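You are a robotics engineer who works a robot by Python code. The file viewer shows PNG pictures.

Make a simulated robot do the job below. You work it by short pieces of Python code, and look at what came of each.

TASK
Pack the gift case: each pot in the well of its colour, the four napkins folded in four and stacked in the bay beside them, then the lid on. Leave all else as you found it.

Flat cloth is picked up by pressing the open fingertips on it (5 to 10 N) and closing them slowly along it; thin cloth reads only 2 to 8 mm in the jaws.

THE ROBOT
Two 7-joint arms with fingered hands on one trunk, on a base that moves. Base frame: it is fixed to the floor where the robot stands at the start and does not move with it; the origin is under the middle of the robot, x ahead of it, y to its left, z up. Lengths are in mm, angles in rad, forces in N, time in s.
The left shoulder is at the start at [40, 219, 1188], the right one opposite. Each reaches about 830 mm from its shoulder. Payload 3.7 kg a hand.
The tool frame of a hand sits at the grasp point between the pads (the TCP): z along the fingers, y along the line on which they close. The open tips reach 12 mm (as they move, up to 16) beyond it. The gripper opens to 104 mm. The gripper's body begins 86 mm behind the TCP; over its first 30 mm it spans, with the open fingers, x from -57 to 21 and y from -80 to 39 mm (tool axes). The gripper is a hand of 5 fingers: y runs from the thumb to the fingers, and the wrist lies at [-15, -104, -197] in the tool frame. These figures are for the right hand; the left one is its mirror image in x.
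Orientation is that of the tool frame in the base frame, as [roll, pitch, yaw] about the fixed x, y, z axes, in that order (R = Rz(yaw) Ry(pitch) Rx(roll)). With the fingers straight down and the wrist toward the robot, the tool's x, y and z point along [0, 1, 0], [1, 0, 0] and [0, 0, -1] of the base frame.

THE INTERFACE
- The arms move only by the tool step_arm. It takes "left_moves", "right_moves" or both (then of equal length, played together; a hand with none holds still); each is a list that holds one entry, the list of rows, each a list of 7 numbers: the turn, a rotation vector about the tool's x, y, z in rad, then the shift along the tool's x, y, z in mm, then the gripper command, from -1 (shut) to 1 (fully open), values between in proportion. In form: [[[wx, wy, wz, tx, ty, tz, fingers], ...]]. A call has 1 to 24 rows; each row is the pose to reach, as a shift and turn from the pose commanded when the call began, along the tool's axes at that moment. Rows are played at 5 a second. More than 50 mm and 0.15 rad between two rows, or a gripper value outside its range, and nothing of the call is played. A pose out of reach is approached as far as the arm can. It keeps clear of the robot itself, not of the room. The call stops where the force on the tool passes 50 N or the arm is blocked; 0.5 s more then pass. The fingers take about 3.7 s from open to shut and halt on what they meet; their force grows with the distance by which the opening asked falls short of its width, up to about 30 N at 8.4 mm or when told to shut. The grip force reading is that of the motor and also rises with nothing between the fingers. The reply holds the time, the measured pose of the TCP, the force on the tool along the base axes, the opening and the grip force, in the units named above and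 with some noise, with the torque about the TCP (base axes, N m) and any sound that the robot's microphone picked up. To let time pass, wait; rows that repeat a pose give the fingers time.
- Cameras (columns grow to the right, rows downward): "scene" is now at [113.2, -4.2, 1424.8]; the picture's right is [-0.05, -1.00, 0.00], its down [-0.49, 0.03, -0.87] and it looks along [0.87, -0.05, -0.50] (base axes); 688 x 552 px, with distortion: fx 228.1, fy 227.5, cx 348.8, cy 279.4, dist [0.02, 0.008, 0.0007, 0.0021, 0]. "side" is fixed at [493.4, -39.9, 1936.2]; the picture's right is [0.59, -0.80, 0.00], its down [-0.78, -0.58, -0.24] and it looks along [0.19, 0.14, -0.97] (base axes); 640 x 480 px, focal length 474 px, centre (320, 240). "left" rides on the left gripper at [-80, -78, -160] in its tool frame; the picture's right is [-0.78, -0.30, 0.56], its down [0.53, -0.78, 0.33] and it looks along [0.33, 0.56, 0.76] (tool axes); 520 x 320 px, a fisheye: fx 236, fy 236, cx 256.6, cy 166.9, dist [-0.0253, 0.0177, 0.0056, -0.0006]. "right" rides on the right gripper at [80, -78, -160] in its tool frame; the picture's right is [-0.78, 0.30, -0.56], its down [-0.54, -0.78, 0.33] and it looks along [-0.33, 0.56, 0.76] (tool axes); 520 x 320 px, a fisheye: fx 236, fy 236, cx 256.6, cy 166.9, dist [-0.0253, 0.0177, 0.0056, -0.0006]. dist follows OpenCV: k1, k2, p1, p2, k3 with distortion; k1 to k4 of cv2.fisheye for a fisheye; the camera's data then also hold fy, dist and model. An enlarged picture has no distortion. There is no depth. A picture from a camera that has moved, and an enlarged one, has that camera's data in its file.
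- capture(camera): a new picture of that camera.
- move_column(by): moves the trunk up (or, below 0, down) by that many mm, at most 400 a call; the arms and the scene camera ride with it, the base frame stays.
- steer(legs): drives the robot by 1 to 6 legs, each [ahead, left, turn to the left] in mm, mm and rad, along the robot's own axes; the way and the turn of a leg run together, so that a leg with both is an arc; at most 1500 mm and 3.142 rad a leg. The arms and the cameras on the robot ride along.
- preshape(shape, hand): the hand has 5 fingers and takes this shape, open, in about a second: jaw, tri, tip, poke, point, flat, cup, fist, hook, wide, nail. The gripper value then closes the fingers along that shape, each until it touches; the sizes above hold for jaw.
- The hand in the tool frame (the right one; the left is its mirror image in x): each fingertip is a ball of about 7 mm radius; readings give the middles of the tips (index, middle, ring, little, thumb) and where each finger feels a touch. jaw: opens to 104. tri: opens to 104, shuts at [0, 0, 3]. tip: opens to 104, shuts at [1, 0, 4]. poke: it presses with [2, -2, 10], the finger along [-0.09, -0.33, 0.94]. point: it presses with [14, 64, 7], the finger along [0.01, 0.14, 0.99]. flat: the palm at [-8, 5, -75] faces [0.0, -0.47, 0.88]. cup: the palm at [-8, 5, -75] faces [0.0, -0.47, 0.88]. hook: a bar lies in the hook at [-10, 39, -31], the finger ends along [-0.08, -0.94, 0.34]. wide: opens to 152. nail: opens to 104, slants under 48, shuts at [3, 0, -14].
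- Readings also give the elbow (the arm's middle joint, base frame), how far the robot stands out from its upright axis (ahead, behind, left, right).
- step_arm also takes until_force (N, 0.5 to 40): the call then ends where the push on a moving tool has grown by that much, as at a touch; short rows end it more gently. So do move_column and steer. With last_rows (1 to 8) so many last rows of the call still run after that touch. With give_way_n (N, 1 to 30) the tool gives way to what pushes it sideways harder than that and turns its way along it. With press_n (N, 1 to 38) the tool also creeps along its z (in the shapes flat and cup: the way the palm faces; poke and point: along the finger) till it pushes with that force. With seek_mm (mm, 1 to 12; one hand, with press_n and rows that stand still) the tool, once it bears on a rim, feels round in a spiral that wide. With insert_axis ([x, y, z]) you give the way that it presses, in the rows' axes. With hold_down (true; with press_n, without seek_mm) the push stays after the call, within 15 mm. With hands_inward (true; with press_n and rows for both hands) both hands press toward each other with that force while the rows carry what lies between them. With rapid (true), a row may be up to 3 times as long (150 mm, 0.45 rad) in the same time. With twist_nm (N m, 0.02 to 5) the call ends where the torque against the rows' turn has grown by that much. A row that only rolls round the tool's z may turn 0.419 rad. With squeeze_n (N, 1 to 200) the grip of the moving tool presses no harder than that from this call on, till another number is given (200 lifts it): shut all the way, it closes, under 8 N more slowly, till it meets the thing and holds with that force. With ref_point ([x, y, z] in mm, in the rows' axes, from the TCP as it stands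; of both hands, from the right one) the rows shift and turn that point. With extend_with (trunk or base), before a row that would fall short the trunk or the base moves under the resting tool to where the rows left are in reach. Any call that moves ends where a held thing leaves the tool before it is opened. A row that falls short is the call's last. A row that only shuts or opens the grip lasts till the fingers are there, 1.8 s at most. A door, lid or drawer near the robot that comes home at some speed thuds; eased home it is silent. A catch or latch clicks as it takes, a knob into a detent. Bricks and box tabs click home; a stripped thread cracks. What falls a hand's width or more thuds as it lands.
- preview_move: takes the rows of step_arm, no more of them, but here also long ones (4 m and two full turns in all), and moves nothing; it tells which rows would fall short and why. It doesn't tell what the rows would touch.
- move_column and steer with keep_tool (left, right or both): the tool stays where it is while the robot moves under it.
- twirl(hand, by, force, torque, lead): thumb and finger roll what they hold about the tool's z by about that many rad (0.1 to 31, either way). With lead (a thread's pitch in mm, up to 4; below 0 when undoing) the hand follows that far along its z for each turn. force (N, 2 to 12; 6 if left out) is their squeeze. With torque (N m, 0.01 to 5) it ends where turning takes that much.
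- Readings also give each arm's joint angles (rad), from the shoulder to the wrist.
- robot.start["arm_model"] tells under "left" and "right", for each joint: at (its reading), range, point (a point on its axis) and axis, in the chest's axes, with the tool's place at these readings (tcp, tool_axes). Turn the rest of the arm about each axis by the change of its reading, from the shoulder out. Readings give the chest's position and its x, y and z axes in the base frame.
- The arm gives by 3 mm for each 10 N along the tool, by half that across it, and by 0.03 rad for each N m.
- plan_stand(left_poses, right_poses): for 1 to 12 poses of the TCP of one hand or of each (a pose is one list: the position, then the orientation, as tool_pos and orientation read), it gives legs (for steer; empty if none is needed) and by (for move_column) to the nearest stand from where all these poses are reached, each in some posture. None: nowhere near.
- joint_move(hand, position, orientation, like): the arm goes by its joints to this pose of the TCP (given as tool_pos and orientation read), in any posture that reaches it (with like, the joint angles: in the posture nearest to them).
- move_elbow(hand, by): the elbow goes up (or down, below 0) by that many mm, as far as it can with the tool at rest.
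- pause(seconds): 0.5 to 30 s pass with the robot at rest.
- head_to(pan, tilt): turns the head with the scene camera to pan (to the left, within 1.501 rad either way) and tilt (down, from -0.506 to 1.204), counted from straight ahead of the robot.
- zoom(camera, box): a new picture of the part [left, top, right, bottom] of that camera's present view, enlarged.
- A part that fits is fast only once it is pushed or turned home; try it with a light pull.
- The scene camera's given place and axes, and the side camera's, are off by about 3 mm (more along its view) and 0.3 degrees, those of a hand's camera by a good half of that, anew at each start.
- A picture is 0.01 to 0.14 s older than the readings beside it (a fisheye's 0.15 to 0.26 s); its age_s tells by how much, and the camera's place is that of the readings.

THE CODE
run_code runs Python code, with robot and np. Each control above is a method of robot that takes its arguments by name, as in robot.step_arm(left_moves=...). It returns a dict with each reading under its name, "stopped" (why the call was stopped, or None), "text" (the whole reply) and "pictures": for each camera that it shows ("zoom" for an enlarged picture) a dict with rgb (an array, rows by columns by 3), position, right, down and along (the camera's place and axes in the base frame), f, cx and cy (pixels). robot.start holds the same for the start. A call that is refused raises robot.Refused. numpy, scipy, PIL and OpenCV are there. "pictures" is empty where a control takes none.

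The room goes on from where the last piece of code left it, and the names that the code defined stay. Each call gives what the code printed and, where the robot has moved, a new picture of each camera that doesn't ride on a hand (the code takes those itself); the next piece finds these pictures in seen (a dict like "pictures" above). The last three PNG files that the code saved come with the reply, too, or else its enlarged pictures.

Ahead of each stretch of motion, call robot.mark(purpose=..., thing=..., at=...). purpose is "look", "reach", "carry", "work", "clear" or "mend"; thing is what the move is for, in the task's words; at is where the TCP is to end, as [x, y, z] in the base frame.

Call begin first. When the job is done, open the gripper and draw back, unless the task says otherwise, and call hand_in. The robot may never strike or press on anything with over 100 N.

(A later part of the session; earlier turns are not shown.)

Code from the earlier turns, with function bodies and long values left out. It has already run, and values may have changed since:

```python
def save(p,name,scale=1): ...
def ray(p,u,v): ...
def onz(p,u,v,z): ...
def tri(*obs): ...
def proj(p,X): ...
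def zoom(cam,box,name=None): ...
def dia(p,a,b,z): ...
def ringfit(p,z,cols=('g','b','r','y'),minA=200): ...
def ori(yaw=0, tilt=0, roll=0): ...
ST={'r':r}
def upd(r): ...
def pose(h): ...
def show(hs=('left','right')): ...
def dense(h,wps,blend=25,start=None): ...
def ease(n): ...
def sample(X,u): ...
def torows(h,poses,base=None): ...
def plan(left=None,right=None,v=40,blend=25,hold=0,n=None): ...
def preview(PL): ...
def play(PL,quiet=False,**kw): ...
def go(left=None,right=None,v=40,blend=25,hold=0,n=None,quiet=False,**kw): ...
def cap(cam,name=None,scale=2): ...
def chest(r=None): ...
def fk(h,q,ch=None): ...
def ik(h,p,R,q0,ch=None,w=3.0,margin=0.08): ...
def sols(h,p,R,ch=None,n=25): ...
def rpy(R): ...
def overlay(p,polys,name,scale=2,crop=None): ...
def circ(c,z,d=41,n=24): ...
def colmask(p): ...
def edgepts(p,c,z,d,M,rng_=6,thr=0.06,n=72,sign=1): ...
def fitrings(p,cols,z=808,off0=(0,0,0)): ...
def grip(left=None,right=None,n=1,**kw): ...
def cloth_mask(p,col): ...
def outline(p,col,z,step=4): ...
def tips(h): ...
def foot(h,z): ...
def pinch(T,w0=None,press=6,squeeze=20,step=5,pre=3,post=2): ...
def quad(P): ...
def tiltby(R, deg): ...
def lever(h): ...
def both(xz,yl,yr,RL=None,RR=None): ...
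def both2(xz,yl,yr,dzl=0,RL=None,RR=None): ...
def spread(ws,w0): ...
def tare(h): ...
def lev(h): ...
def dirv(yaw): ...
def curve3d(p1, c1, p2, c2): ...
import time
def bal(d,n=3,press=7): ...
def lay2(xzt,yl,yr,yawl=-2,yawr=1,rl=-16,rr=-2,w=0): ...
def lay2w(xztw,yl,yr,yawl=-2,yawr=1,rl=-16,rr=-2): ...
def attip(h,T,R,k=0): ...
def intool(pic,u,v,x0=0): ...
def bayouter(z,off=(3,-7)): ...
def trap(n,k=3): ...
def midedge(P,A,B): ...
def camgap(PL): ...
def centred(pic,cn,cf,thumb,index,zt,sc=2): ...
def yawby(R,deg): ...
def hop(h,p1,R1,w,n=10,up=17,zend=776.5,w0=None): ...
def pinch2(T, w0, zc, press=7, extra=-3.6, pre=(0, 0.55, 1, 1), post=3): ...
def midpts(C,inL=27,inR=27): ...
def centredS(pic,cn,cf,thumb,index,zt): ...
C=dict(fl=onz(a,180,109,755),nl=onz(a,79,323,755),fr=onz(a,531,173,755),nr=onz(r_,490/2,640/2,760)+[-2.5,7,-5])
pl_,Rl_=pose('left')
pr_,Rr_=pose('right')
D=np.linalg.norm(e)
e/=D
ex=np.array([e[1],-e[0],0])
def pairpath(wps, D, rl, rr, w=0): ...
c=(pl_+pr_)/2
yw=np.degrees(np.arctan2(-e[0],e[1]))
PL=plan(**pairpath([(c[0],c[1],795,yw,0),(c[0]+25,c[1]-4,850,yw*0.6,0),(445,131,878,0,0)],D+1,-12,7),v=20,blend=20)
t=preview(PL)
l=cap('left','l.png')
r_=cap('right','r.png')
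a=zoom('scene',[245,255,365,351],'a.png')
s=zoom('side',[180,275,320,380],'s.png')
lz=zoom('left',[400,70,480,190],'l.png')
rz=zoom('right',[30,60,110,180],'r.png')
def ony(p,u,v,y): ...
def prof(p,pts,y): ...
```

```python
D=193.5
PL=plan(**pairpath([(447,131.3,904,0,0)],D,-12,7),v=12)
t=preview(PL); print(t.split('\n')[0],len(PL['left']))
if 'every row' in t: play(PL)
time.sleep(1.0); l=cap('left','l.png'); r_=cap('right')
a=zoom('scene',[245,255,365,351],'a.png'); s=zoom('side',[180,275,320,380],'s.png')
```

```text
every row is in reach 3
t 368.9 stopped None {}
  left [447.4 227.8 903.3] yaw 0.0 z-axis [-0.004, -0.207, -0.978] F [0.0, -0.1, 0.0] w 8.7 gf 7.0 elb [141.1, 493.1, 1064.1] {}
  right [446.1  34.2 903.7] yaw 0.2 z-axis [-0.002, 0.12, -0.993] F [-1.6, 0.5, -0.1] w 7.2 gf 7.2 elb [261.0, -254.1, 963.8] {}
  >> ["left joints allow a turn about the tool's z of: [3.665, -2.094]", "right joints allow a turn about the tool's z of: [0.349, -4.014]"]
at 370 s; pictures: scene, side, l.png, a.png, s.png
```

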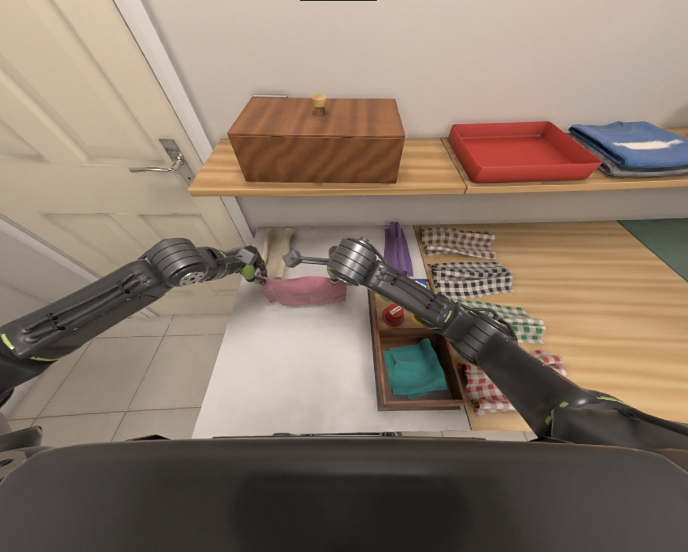

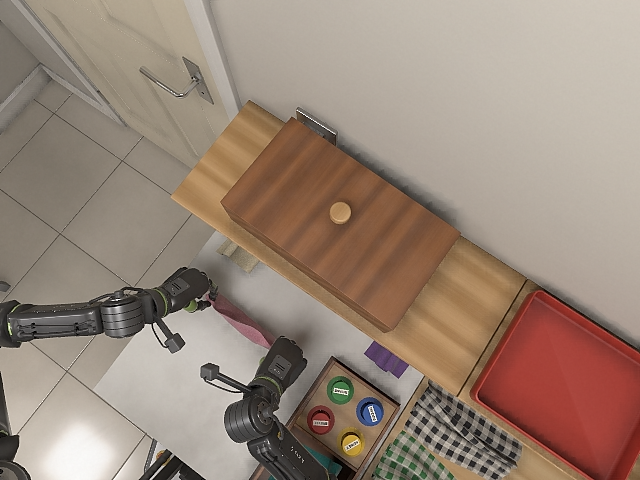

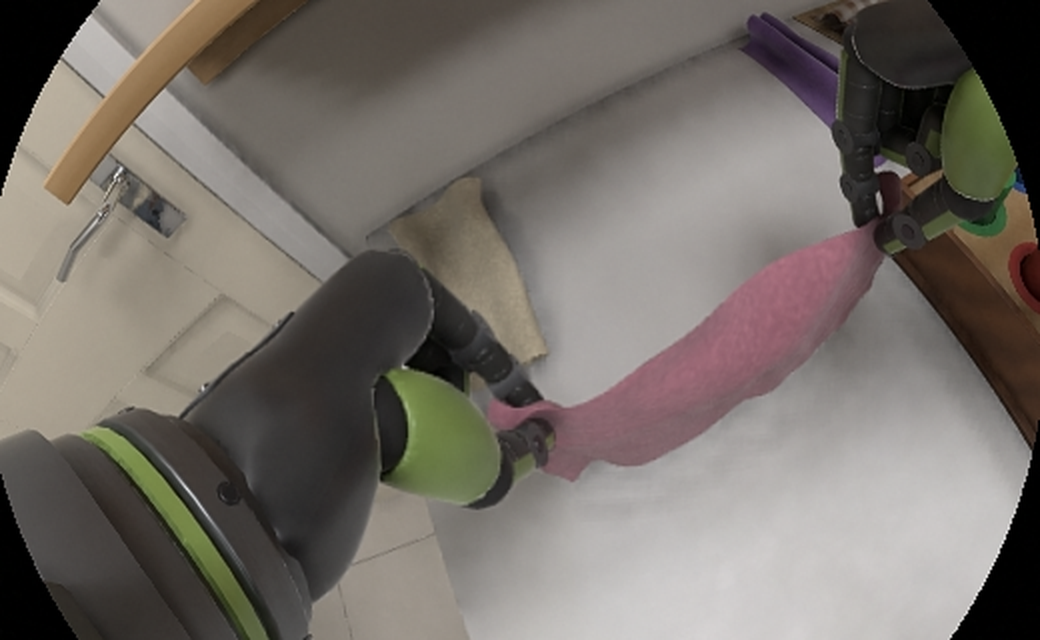

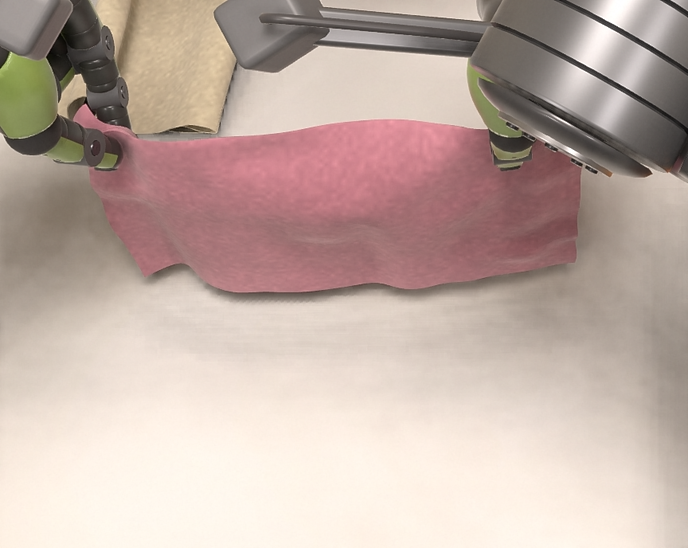

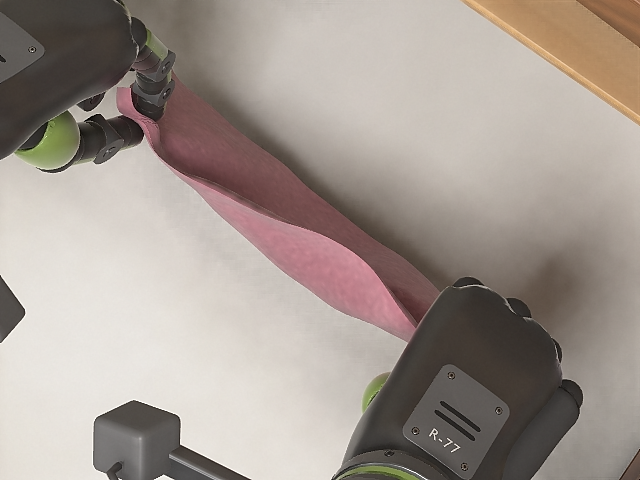

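```python
robot.mark(purpose='work',thing='pink napkin',at=[320,34.5,780])
PL=plan(**pairpath([(436,131.3,894,0,1),(416,131.3,884,0,3),(404,131.3,870,0,5),(327,131.3,788,0,17),(320,131.3,780.5,0,19)],D,-12,7),v=13,blend=6)
t=preview(PL); print(t.split('\n')[0],len(PL['left']))
if 'every row' in t: play(PL)
time.sleep(.4); l=cap('left','l.png'); r_=cap('right','r.png')
a=zoom('scene',[245,280,385,392],'a.png')
```

```text
every row is in reach 16
t 374.3 stopped None {}
  left [320.5 228.4 780.4] yaw -0.1 z-axis [0.32, -0.212, -0.924] F [0.0, 0.0, 0.1] w 8.7 gf 6.7 elb [14.1, 505.0, 1052.9] {}
  right [320.   35.6 781.3] yaw 0.2 z-axis [0.316, 0.127, -0.94] F [-1.7, 0.4, 0.3] w 7.2 gf 6.6 elb [152.8, -297.0, 902.1] {}
  >> ["left joints allow a turn about the tool's z of: [4.887, -2.094]", "right joints allow a turn about the tool's z of: [1.047, -2.269]"]
at 374 s; pictures: scene, side, l.png, r.png, a.png
```

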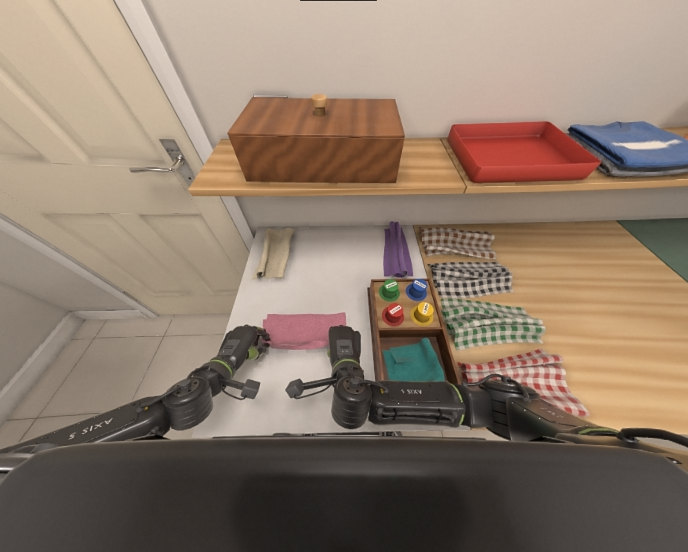

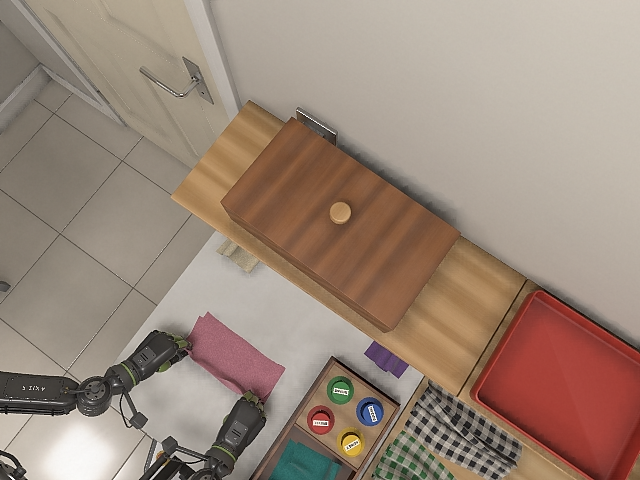

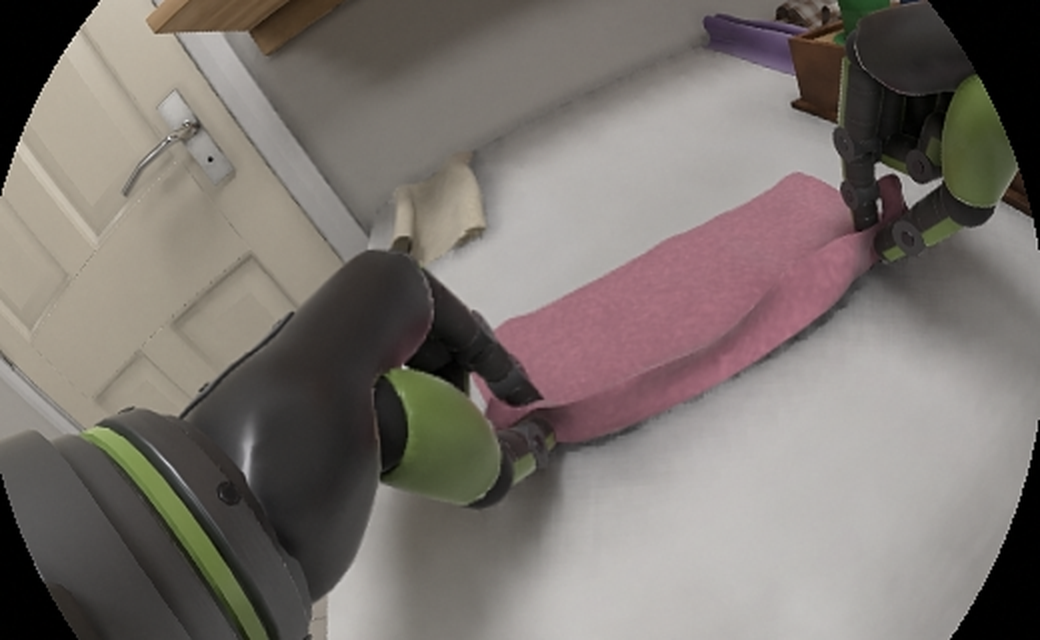

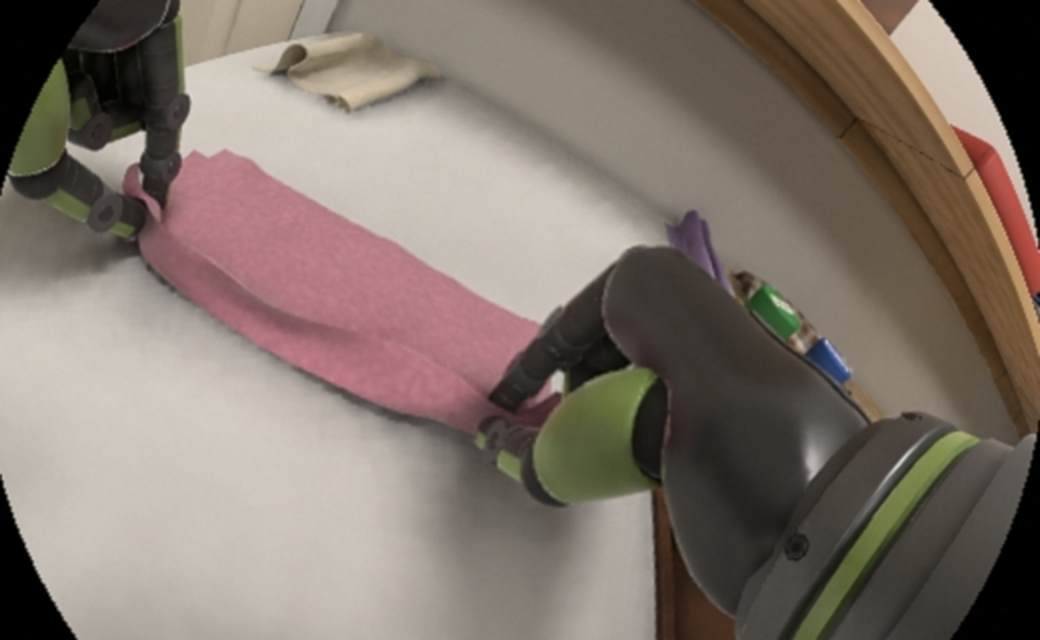

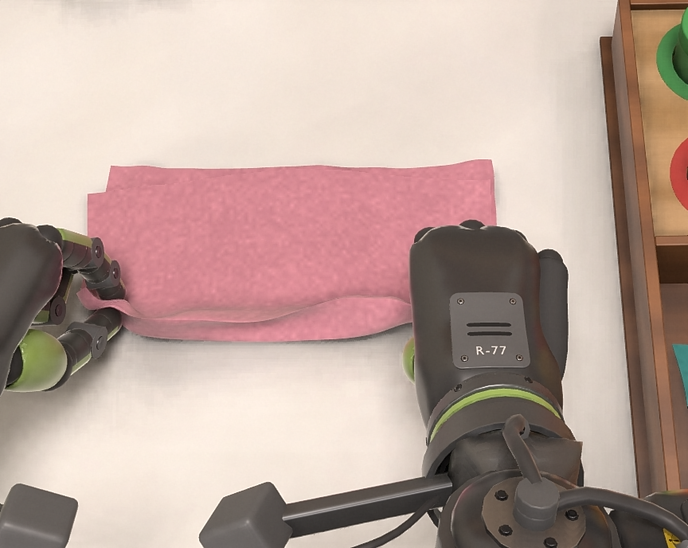

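```python
robot.mark(purpose='clear',thing='pink napkin',at=[285,35,822])
rows=[(319,780,19,20),(316,780,18,20),(310,779.5,16,20),(302,779,14,20),(293,779,12,20),(285,780,10,20),(279,787,8,20),(279,801,5,20),(283,815,2,20),(287,824,0,20)]
W=lay2w(rows,228.2,35,0,0,-12,7); PL={h:[(np.array(p,float),R,w) for p,R,w in W[h]] for h in W}
t=preview(PL); print(t.split('\n')[0],len(PL['left']))
if 'every row' in t: play(PL)
time.sleep(.3); l=cap('left','l.png'); s=zoom('side',[160,290,310,402],'s.png')
a=zoom('scene',[245,280,385,392],'a.png')
```

```text
every row is in reach 10
t 376.8 stopped None {}
  left [287.5 228.2 823.8] yaw 0.3 z-axis [0.004, -0.207, -0.978] F [-0.3, 0.2, -0.1] w 22.0 gf 0.1 elb [48.0, 526.0, 1107.2] {}
  right [287.9  34.6 824.1] yaw -0.3 z-axis [0.002, 0.122, -0.993] F [-1.3, 0.4, 0.1] w 22.3 gf 0.0 elb [161.2, -273.1, 901.1] {}
  >> ["left joints allow a turn about the tool's z of: [0.524, 0.0]", "right joints allow a turn about the tool's z of: [0.524, -5.061]"]
at 377 s; pictures: scene, side, l.png, s.png, a.png
```

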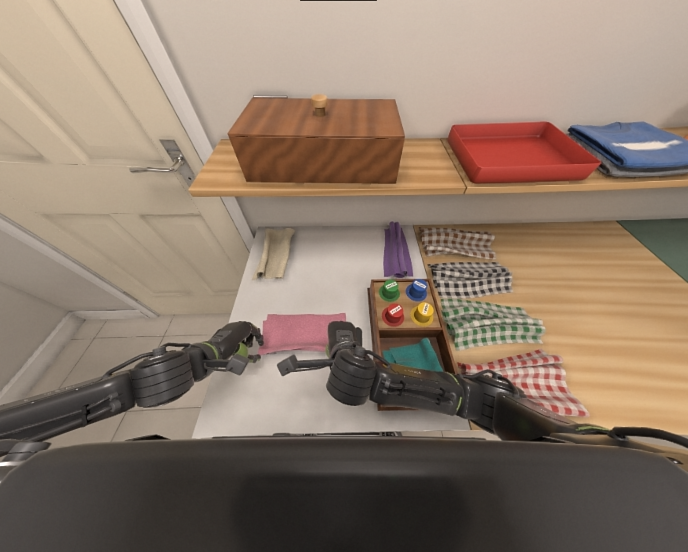

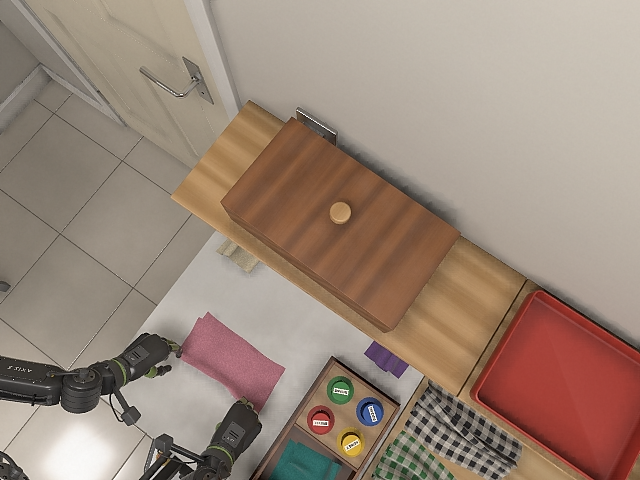

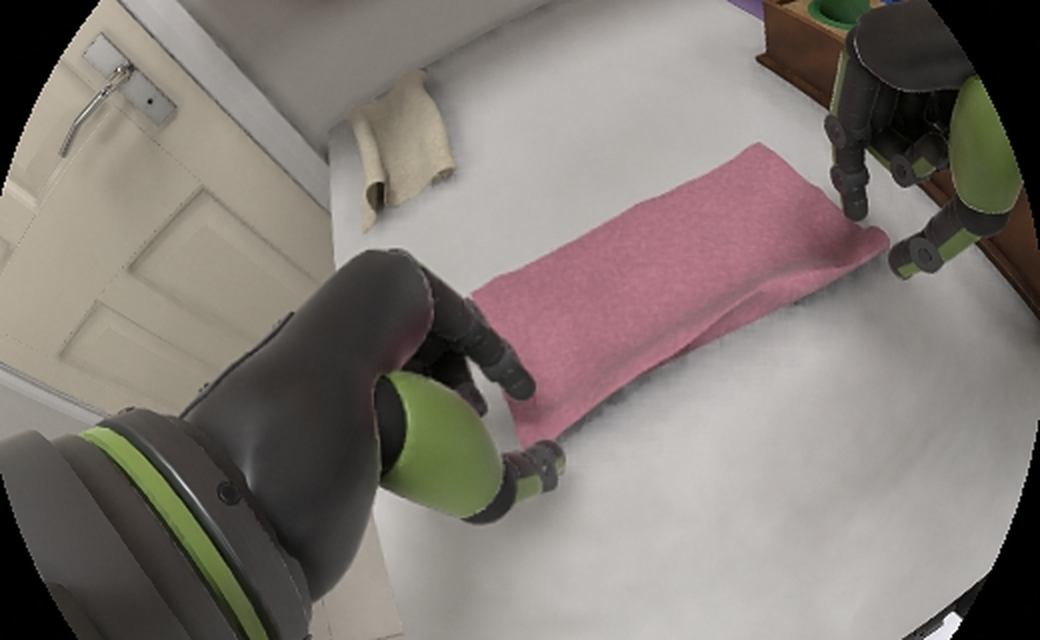

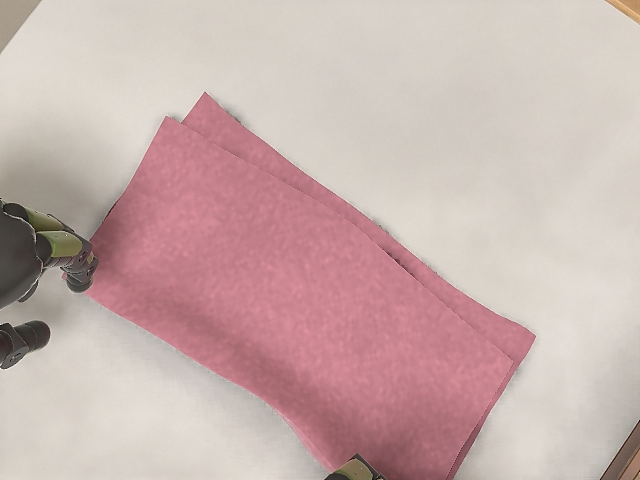

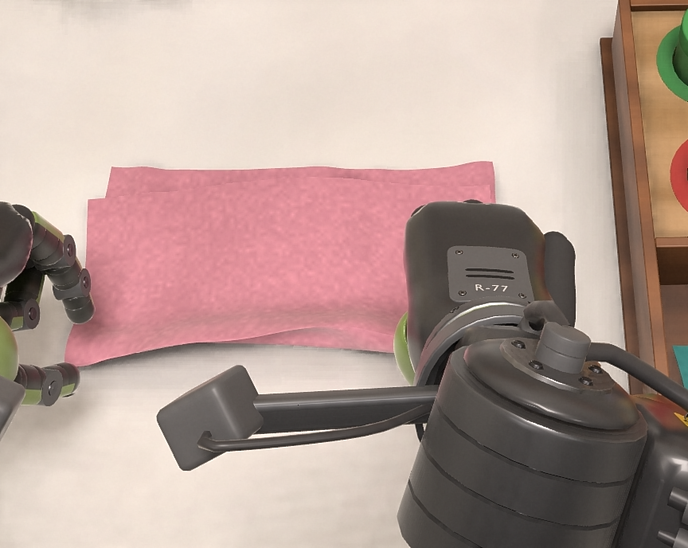

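```python
K={nm:onz(s,*v,756)+[0.5,4,0] for nm,v in dict(BL=(205,92),TL=(166,116),BR=(536,337),TR=(514,362)).items()}
print({k:v.round(1).tolist() for k,v in K.items()}); print('foldL',onz(a,65,363,762).round(1),'fold mid',onz(a,250,343,760).round(1),'foldR',onz(l,889/2,243/2,770).round(1))
robot.mark(purpose='reach',thing='pink napkin',at=[356,131,775])
R2=tiltby(ori(90,0,0),-0.45)
PL=plan(left=[([370,290,845],ori(0,0,-14),20),([440,318,845],ori(0,0,-14),14)],
        right=[([320,70,835],ori(40,0,3),45),([354,128,815],ori(86,0,0),56),([356,131,797],R2,56),([356,131,776],R2,56)],v=36,blend=16)
t=preview(PL); print(t.split('\n')[0],len(PL['left']),camgap(PL).min())
if 'every row' in t: play(PL)
print(tips('right')[[0,4]].round(1))
time.sleep(.3); l=cap('left','l.png'); r_=cap('right','r.png')
a=zoom('scene',[245,280,385,392],'a.png')
```

```text
{'BL': [416.1, 251.0, 756.0], 'TL': [392.1, 260.3, 756.0], 'BR': [421.2, 13.2, 756.0], 'TR': [403.1, 14.9, 756.0]}
foldL [291.5 250.3 762. ] fold mid [303.7 148.9 760. ] foldR [301.9   5.2 770. ]
every row is in reach 16 91.0
t 380.9 stopped None {}
  left [439.6 317.  845.1] yaw -0.2 z-axis [-0.004, -0.239, -0.971] F [0.0, -0.1, -0.1] w 14.5 gf 0.1 elb [87.1, 521.0, 1100.0] {}
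  right [355.9 131.7 776.3] yaw 89.9 z-axis [-0.0, -0.004, -1.0] F [0.0, 0.4, 0.3] w 55.4 gf 0.0 elb [288.0, -255.0, 993.0] {}
  >> ["left joints allow a turn about the tool's z of: [0.175, -2.443]", "right joints allow a turn about the tool's z of: [1.571, -1.396]"]
[[356.  165.9 771.4]
 [355.7  95.1 773. ]]
at 381 s; pictures: scene, side, l.png, r.png, a.png
```

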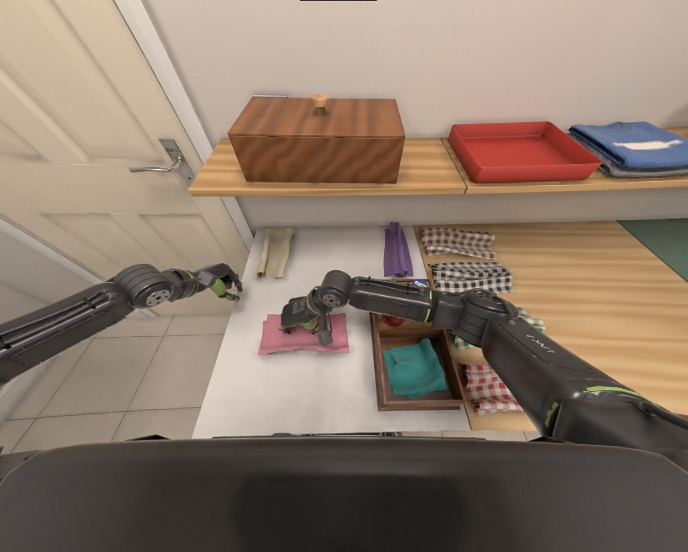

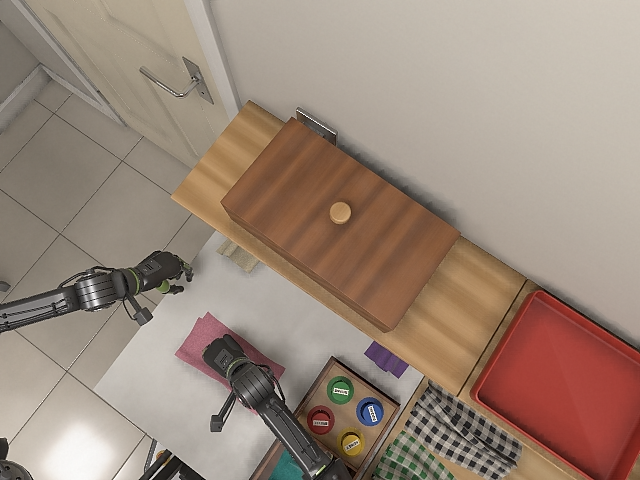

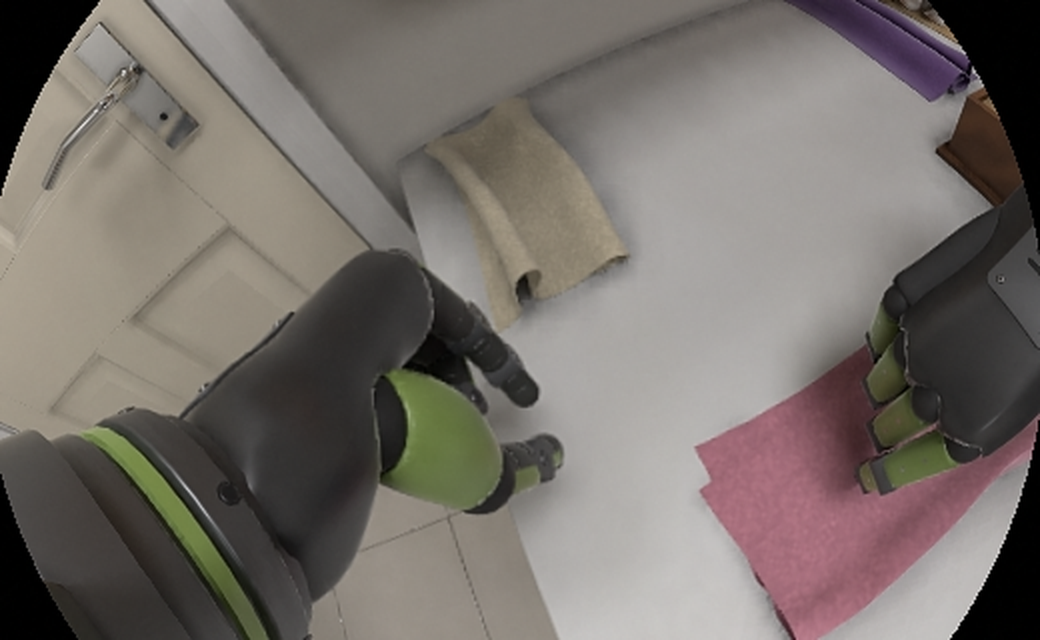

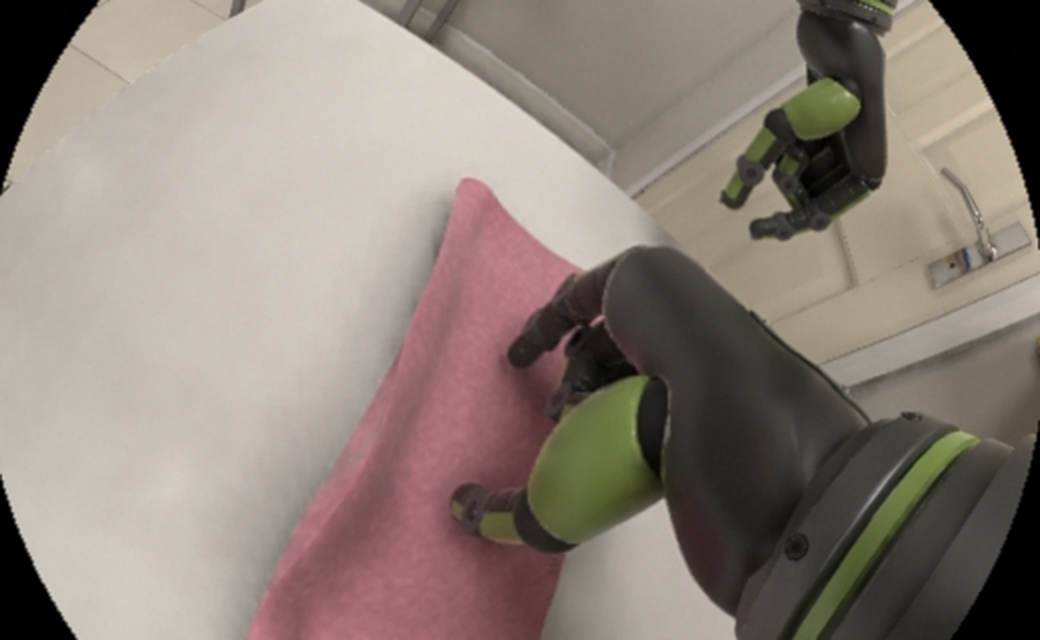

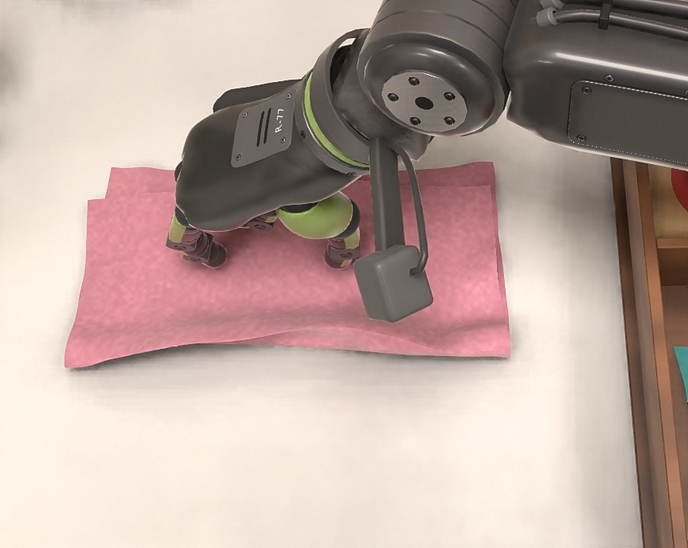

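```python
tare('right'); p,R=pose('right')
play({'right':[(np.r_[p[:2],z],R,56) for z in (772,768.5,767.5,767.5)]},press_n=8); print(lev('right'),np.array(ST['r']['right_fingertips'])[[0,4]].tolist())
time.sleep(.3); r_=cap('right','r.png')
a=zoom('scene',[245,280,385,392],'a.png')
```

```text
t 382.2 stopped None {}
  right [356.6 132.3 771.1] yaw 89.8 z-axis [0.003, -0.011, -1.0] F [-0.5, -0.1, 10.6] w 58.9 gf 2.5 elb [286.8, -253.1, 991.8] {}
  >> ["right joints allow a turn about the tool's z of: [1.571, -1.396]"]
(10.3, -21.7) [[0.0, 34.2, 4.8], [0.1, -36.6, 3.4]]
at 382 s; pictures: scene, side, r.png, a.png
```

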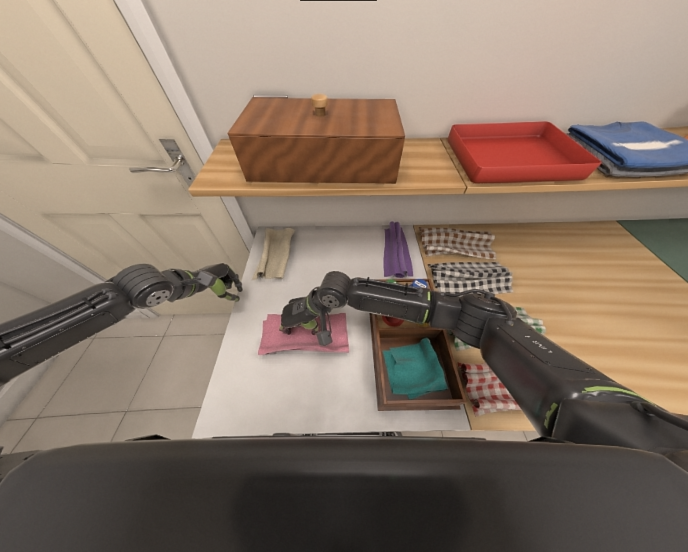

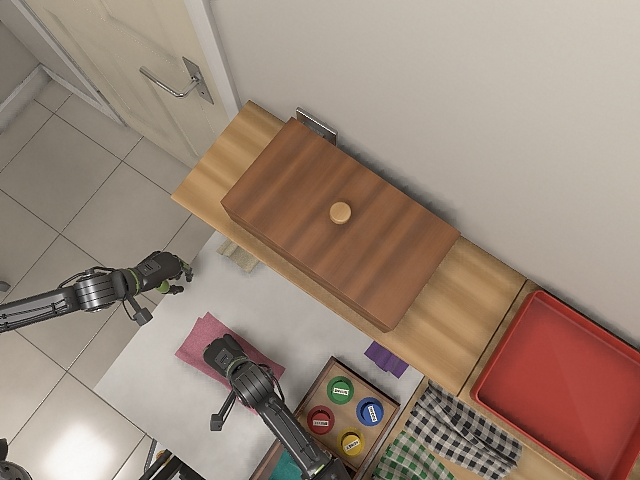

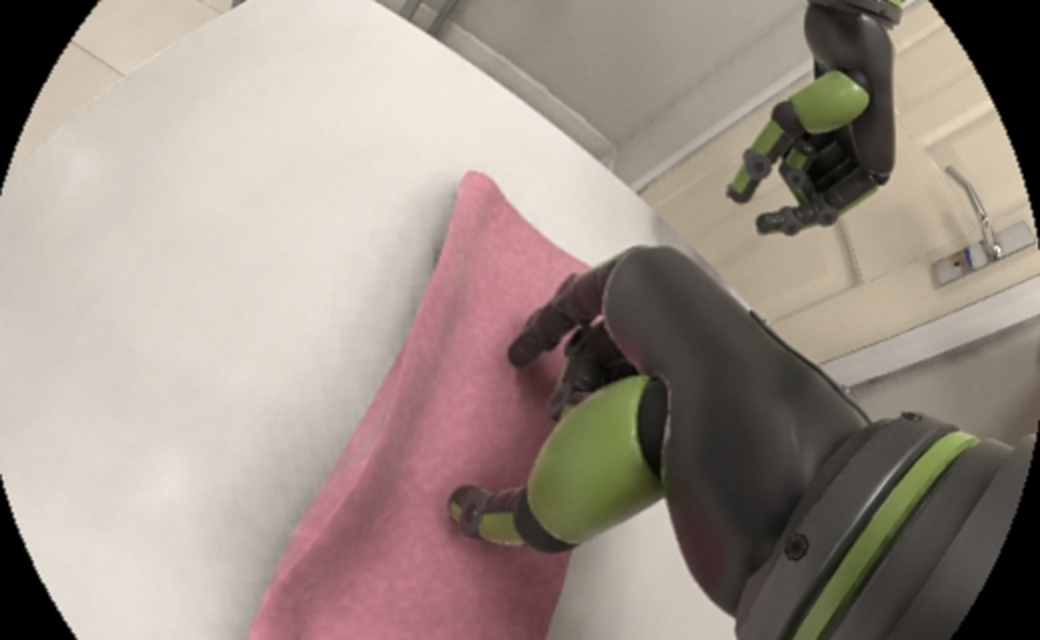

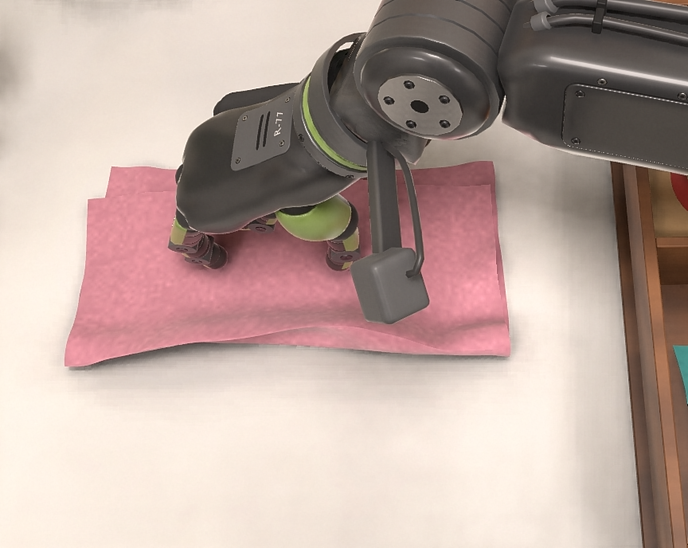

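```python
robot.mark(purpose='work',thing='pink napkin',at=[356.6,132,770])
p,R=pose('right')
play({'right':[(p,tiltby(R,-0.55),0)]*12},press_n=9,squeeze_n=20); print(lev('right'),np.array(ST['r']['right_fingertips'])[[0,4]].tolist())
time.sleep(.3); r_=cap('right','r.png'); l=cap('left','l.png')
a=zoom('scene',[245,280,385,392],'a.png')
```

```text
t 384.8 stopped None {}
  right [356.  133.  769.5] yaw 90.2 z-axis [0.005, -0.011, -1.0] F [-0.5, 0.3, 9.4] w 8.1 gf 20.1 elb [286.0, -252.0, 990.9] {'right_touch': [[4.2, 6.6, 11.7], None, None, None, None]}
  >> ["right joints allow a turn about the tool's z of: [1.571, -1.396]"]
(8.1, 9.7) [[1.3, 5.6, 1.9], [-5.0, -7.1, 0.4]]
at 385 s; pictures: scene, side, r.png, l.png, a.png
```

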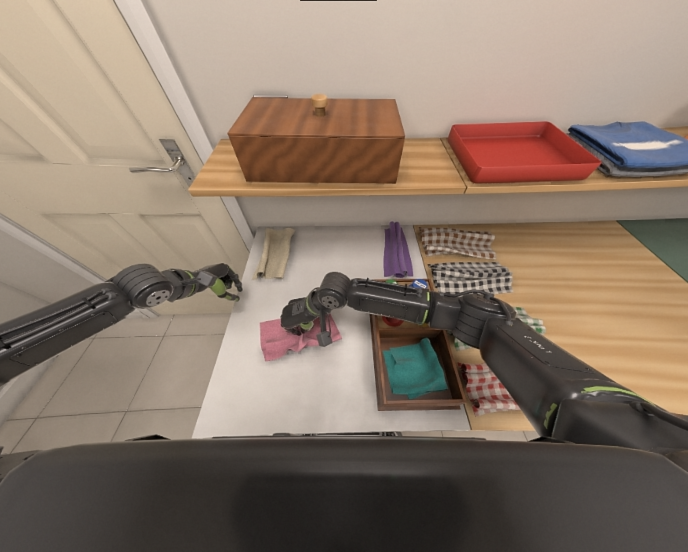

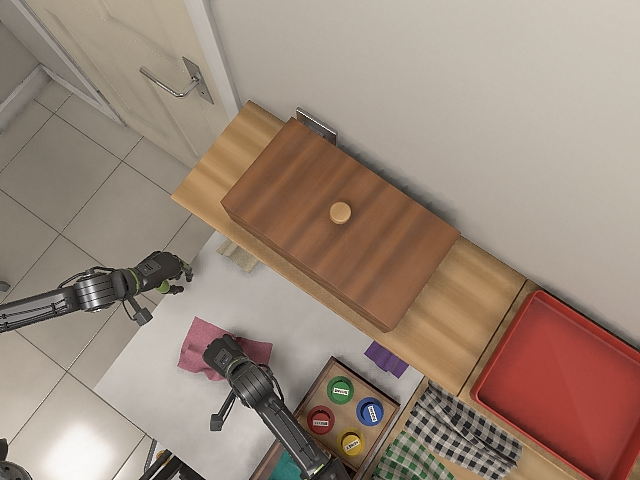

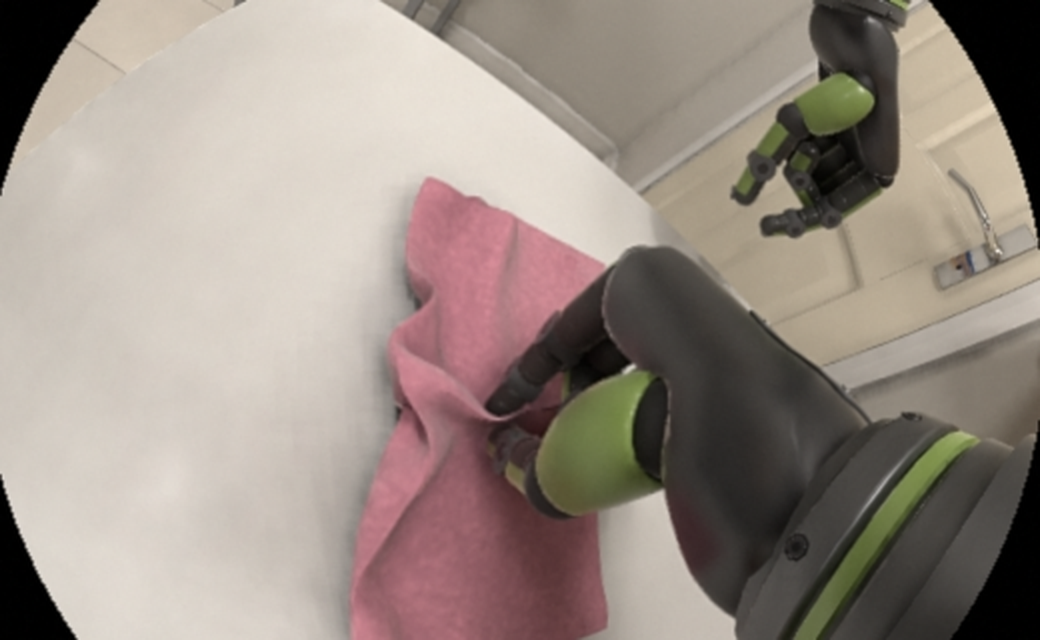

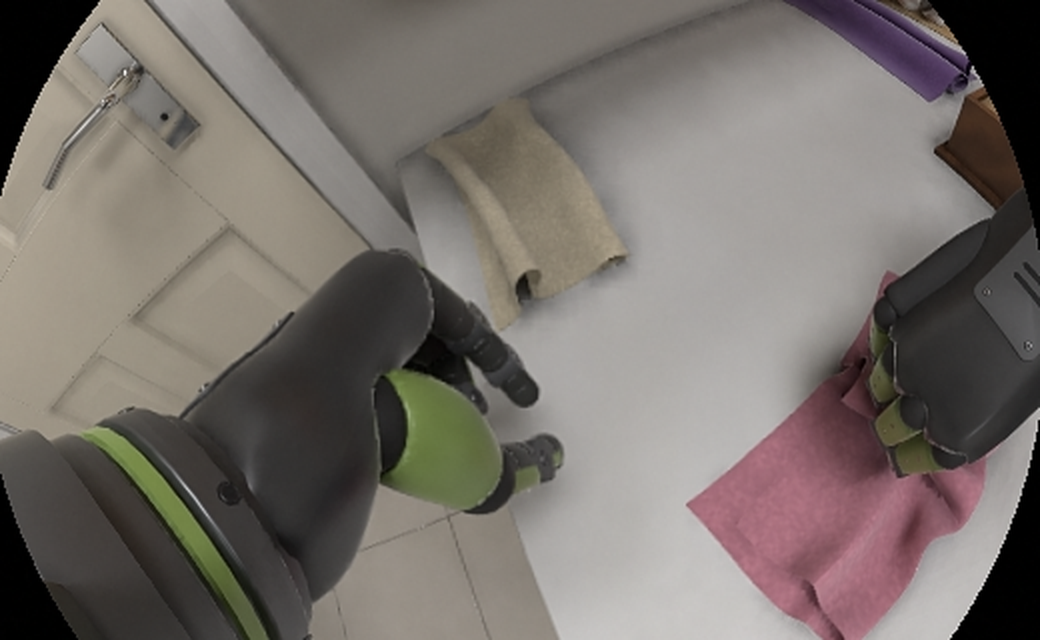

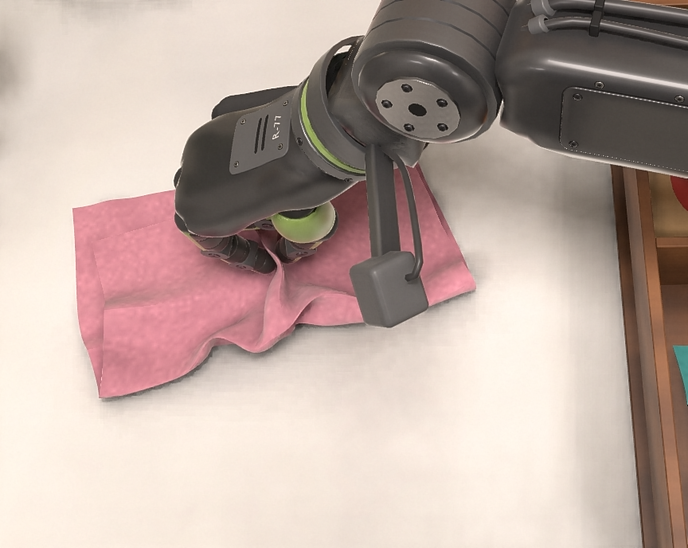

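```python
robot.mark(purpose='carry',thing='pink napkin',at=[275,30,915])
p,R=pose('right')
PL=plan(right=[(p+[0,0,60],R,0),([345,122,895],ori(90,0,0),0),([280,40,920],ori(91,-2,0),0)],v=22,blend=25)
t=preview(PL); print(t.split('\n')[0],len(PL['right']))
if 'every row' in t: play(PL,squeeze_n=14)
print(np.array(ST['r']['right_fingertips'])[[0,4]].tolist())
time.sleep(.6); rz=zoom('right',[130,150,310,320],'r.png'); s=zoom('side',[175,370,295,460],'s.png')
a=zoom('scene',[280,300,390,388],'a.png')
```

```text
every row is in reach 13
t 387.9 stopped None {}
  right [279.8  38.7 915.8] yaw 90.9 z-axis [0.001, -0.037, -0.999] F [-0.2, 0.4, 0.1] w 3.5 gf 13.8 elb [293.0, -343.1, 1042.8] {}
  >> ["right joints allow a turn about the tool's z of: [1.222, -3.316]"]
[[2.5, 5.6, 2.7], [-4.8, -6.5, 2.3]]
at 389 s; pictures: scene, side, r.png, s.png, a.png
```

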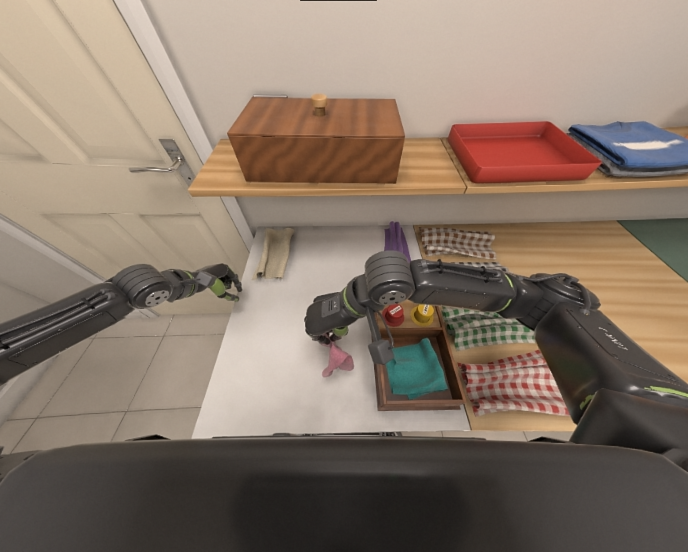

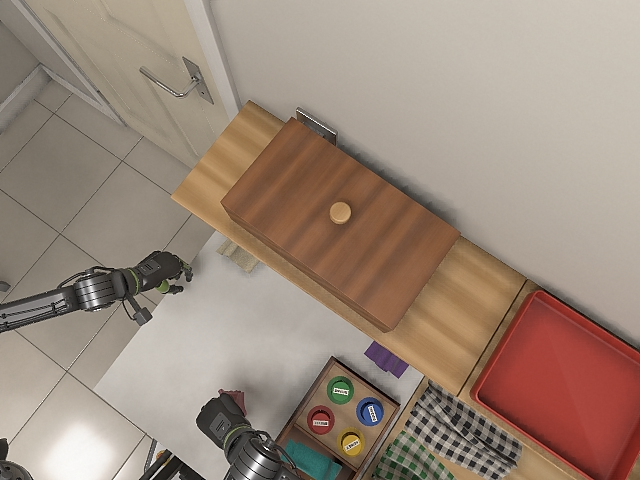

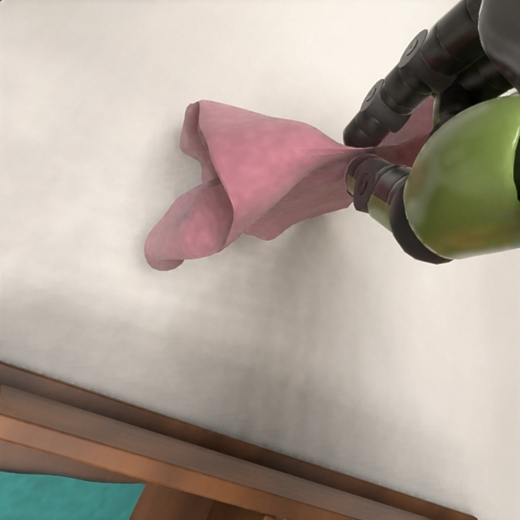

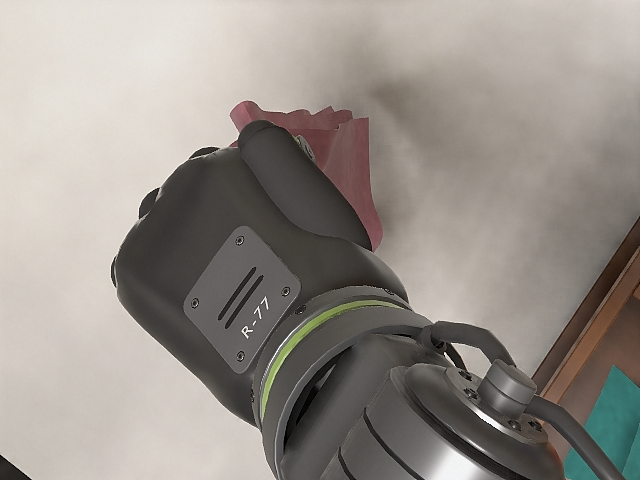

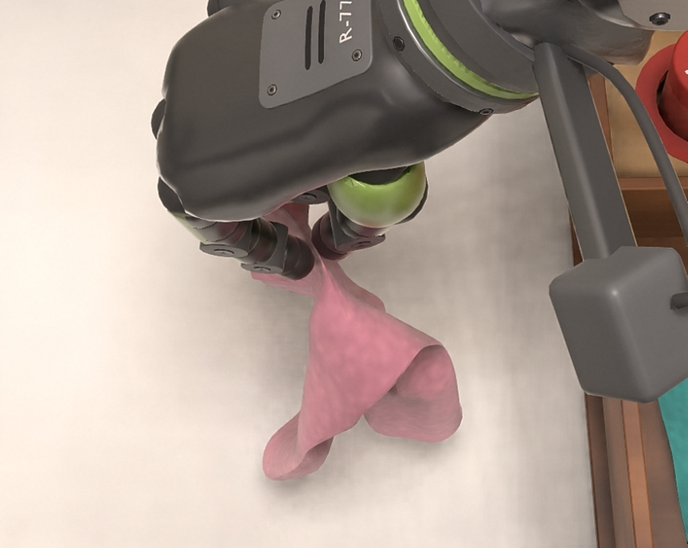

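```python
Y2=70
W=[([258,-10,895],ori(78,-3,0),0),([254,-60,864],ori(Y2,-6,0),0),([254,-105,846],ori(Y2,-8,0),0),([254,-135,824],ori(Y2,-9,0),0),([254,-170,811],ori(Y2,-10,0),0)]
PL=plan(right=W,v=18,blend=18); t=preview(PL); print(t.split('\n')[0],len(PL['right']))
tb=preview(plan(right=W+[([254,-214,796],ori(Y2,-10,0),0)],v=18,blend=18)); print(tb)
if 'every row' in t and 'every row' in tb: play(PL)
print(np.array(ST['r']['right_fingertips'])[[0,4]].tolist())
time.sleep(.4); r_=cap('right','r.png')
b=zoom('scene',[350,315,470,415],'b.png')
```

```text
every row is in reach 16
every row is in reach
right fingertips at the last pose, as now bent (base frame): [[253.0, -208.0, 793.0], [264.0, -210.0, 855.0], [280.0, -215.0, 861.0], [291.0, -221.0, 866.0], [256.0, -222.0, 796.0]]
t 392.7 stopped None {}
  right [ 253.5 -169.8  811.4] yaw 70.0 z-axis [-0.066, -0.166, -0.984] F [-0.5, 0.2, 0.1] w 3.5 gf 14.2 elb [136.0, -504.9, 1088.0] {}
  >> ["right joints allow a turn about the tool's z of: [0.349, -4.189]"]
[[2.2, 4.8, 2.9], [-4.8, -6.5, 2.3]]
at 393 s; pictures: scene, side, r.png, b.png
```

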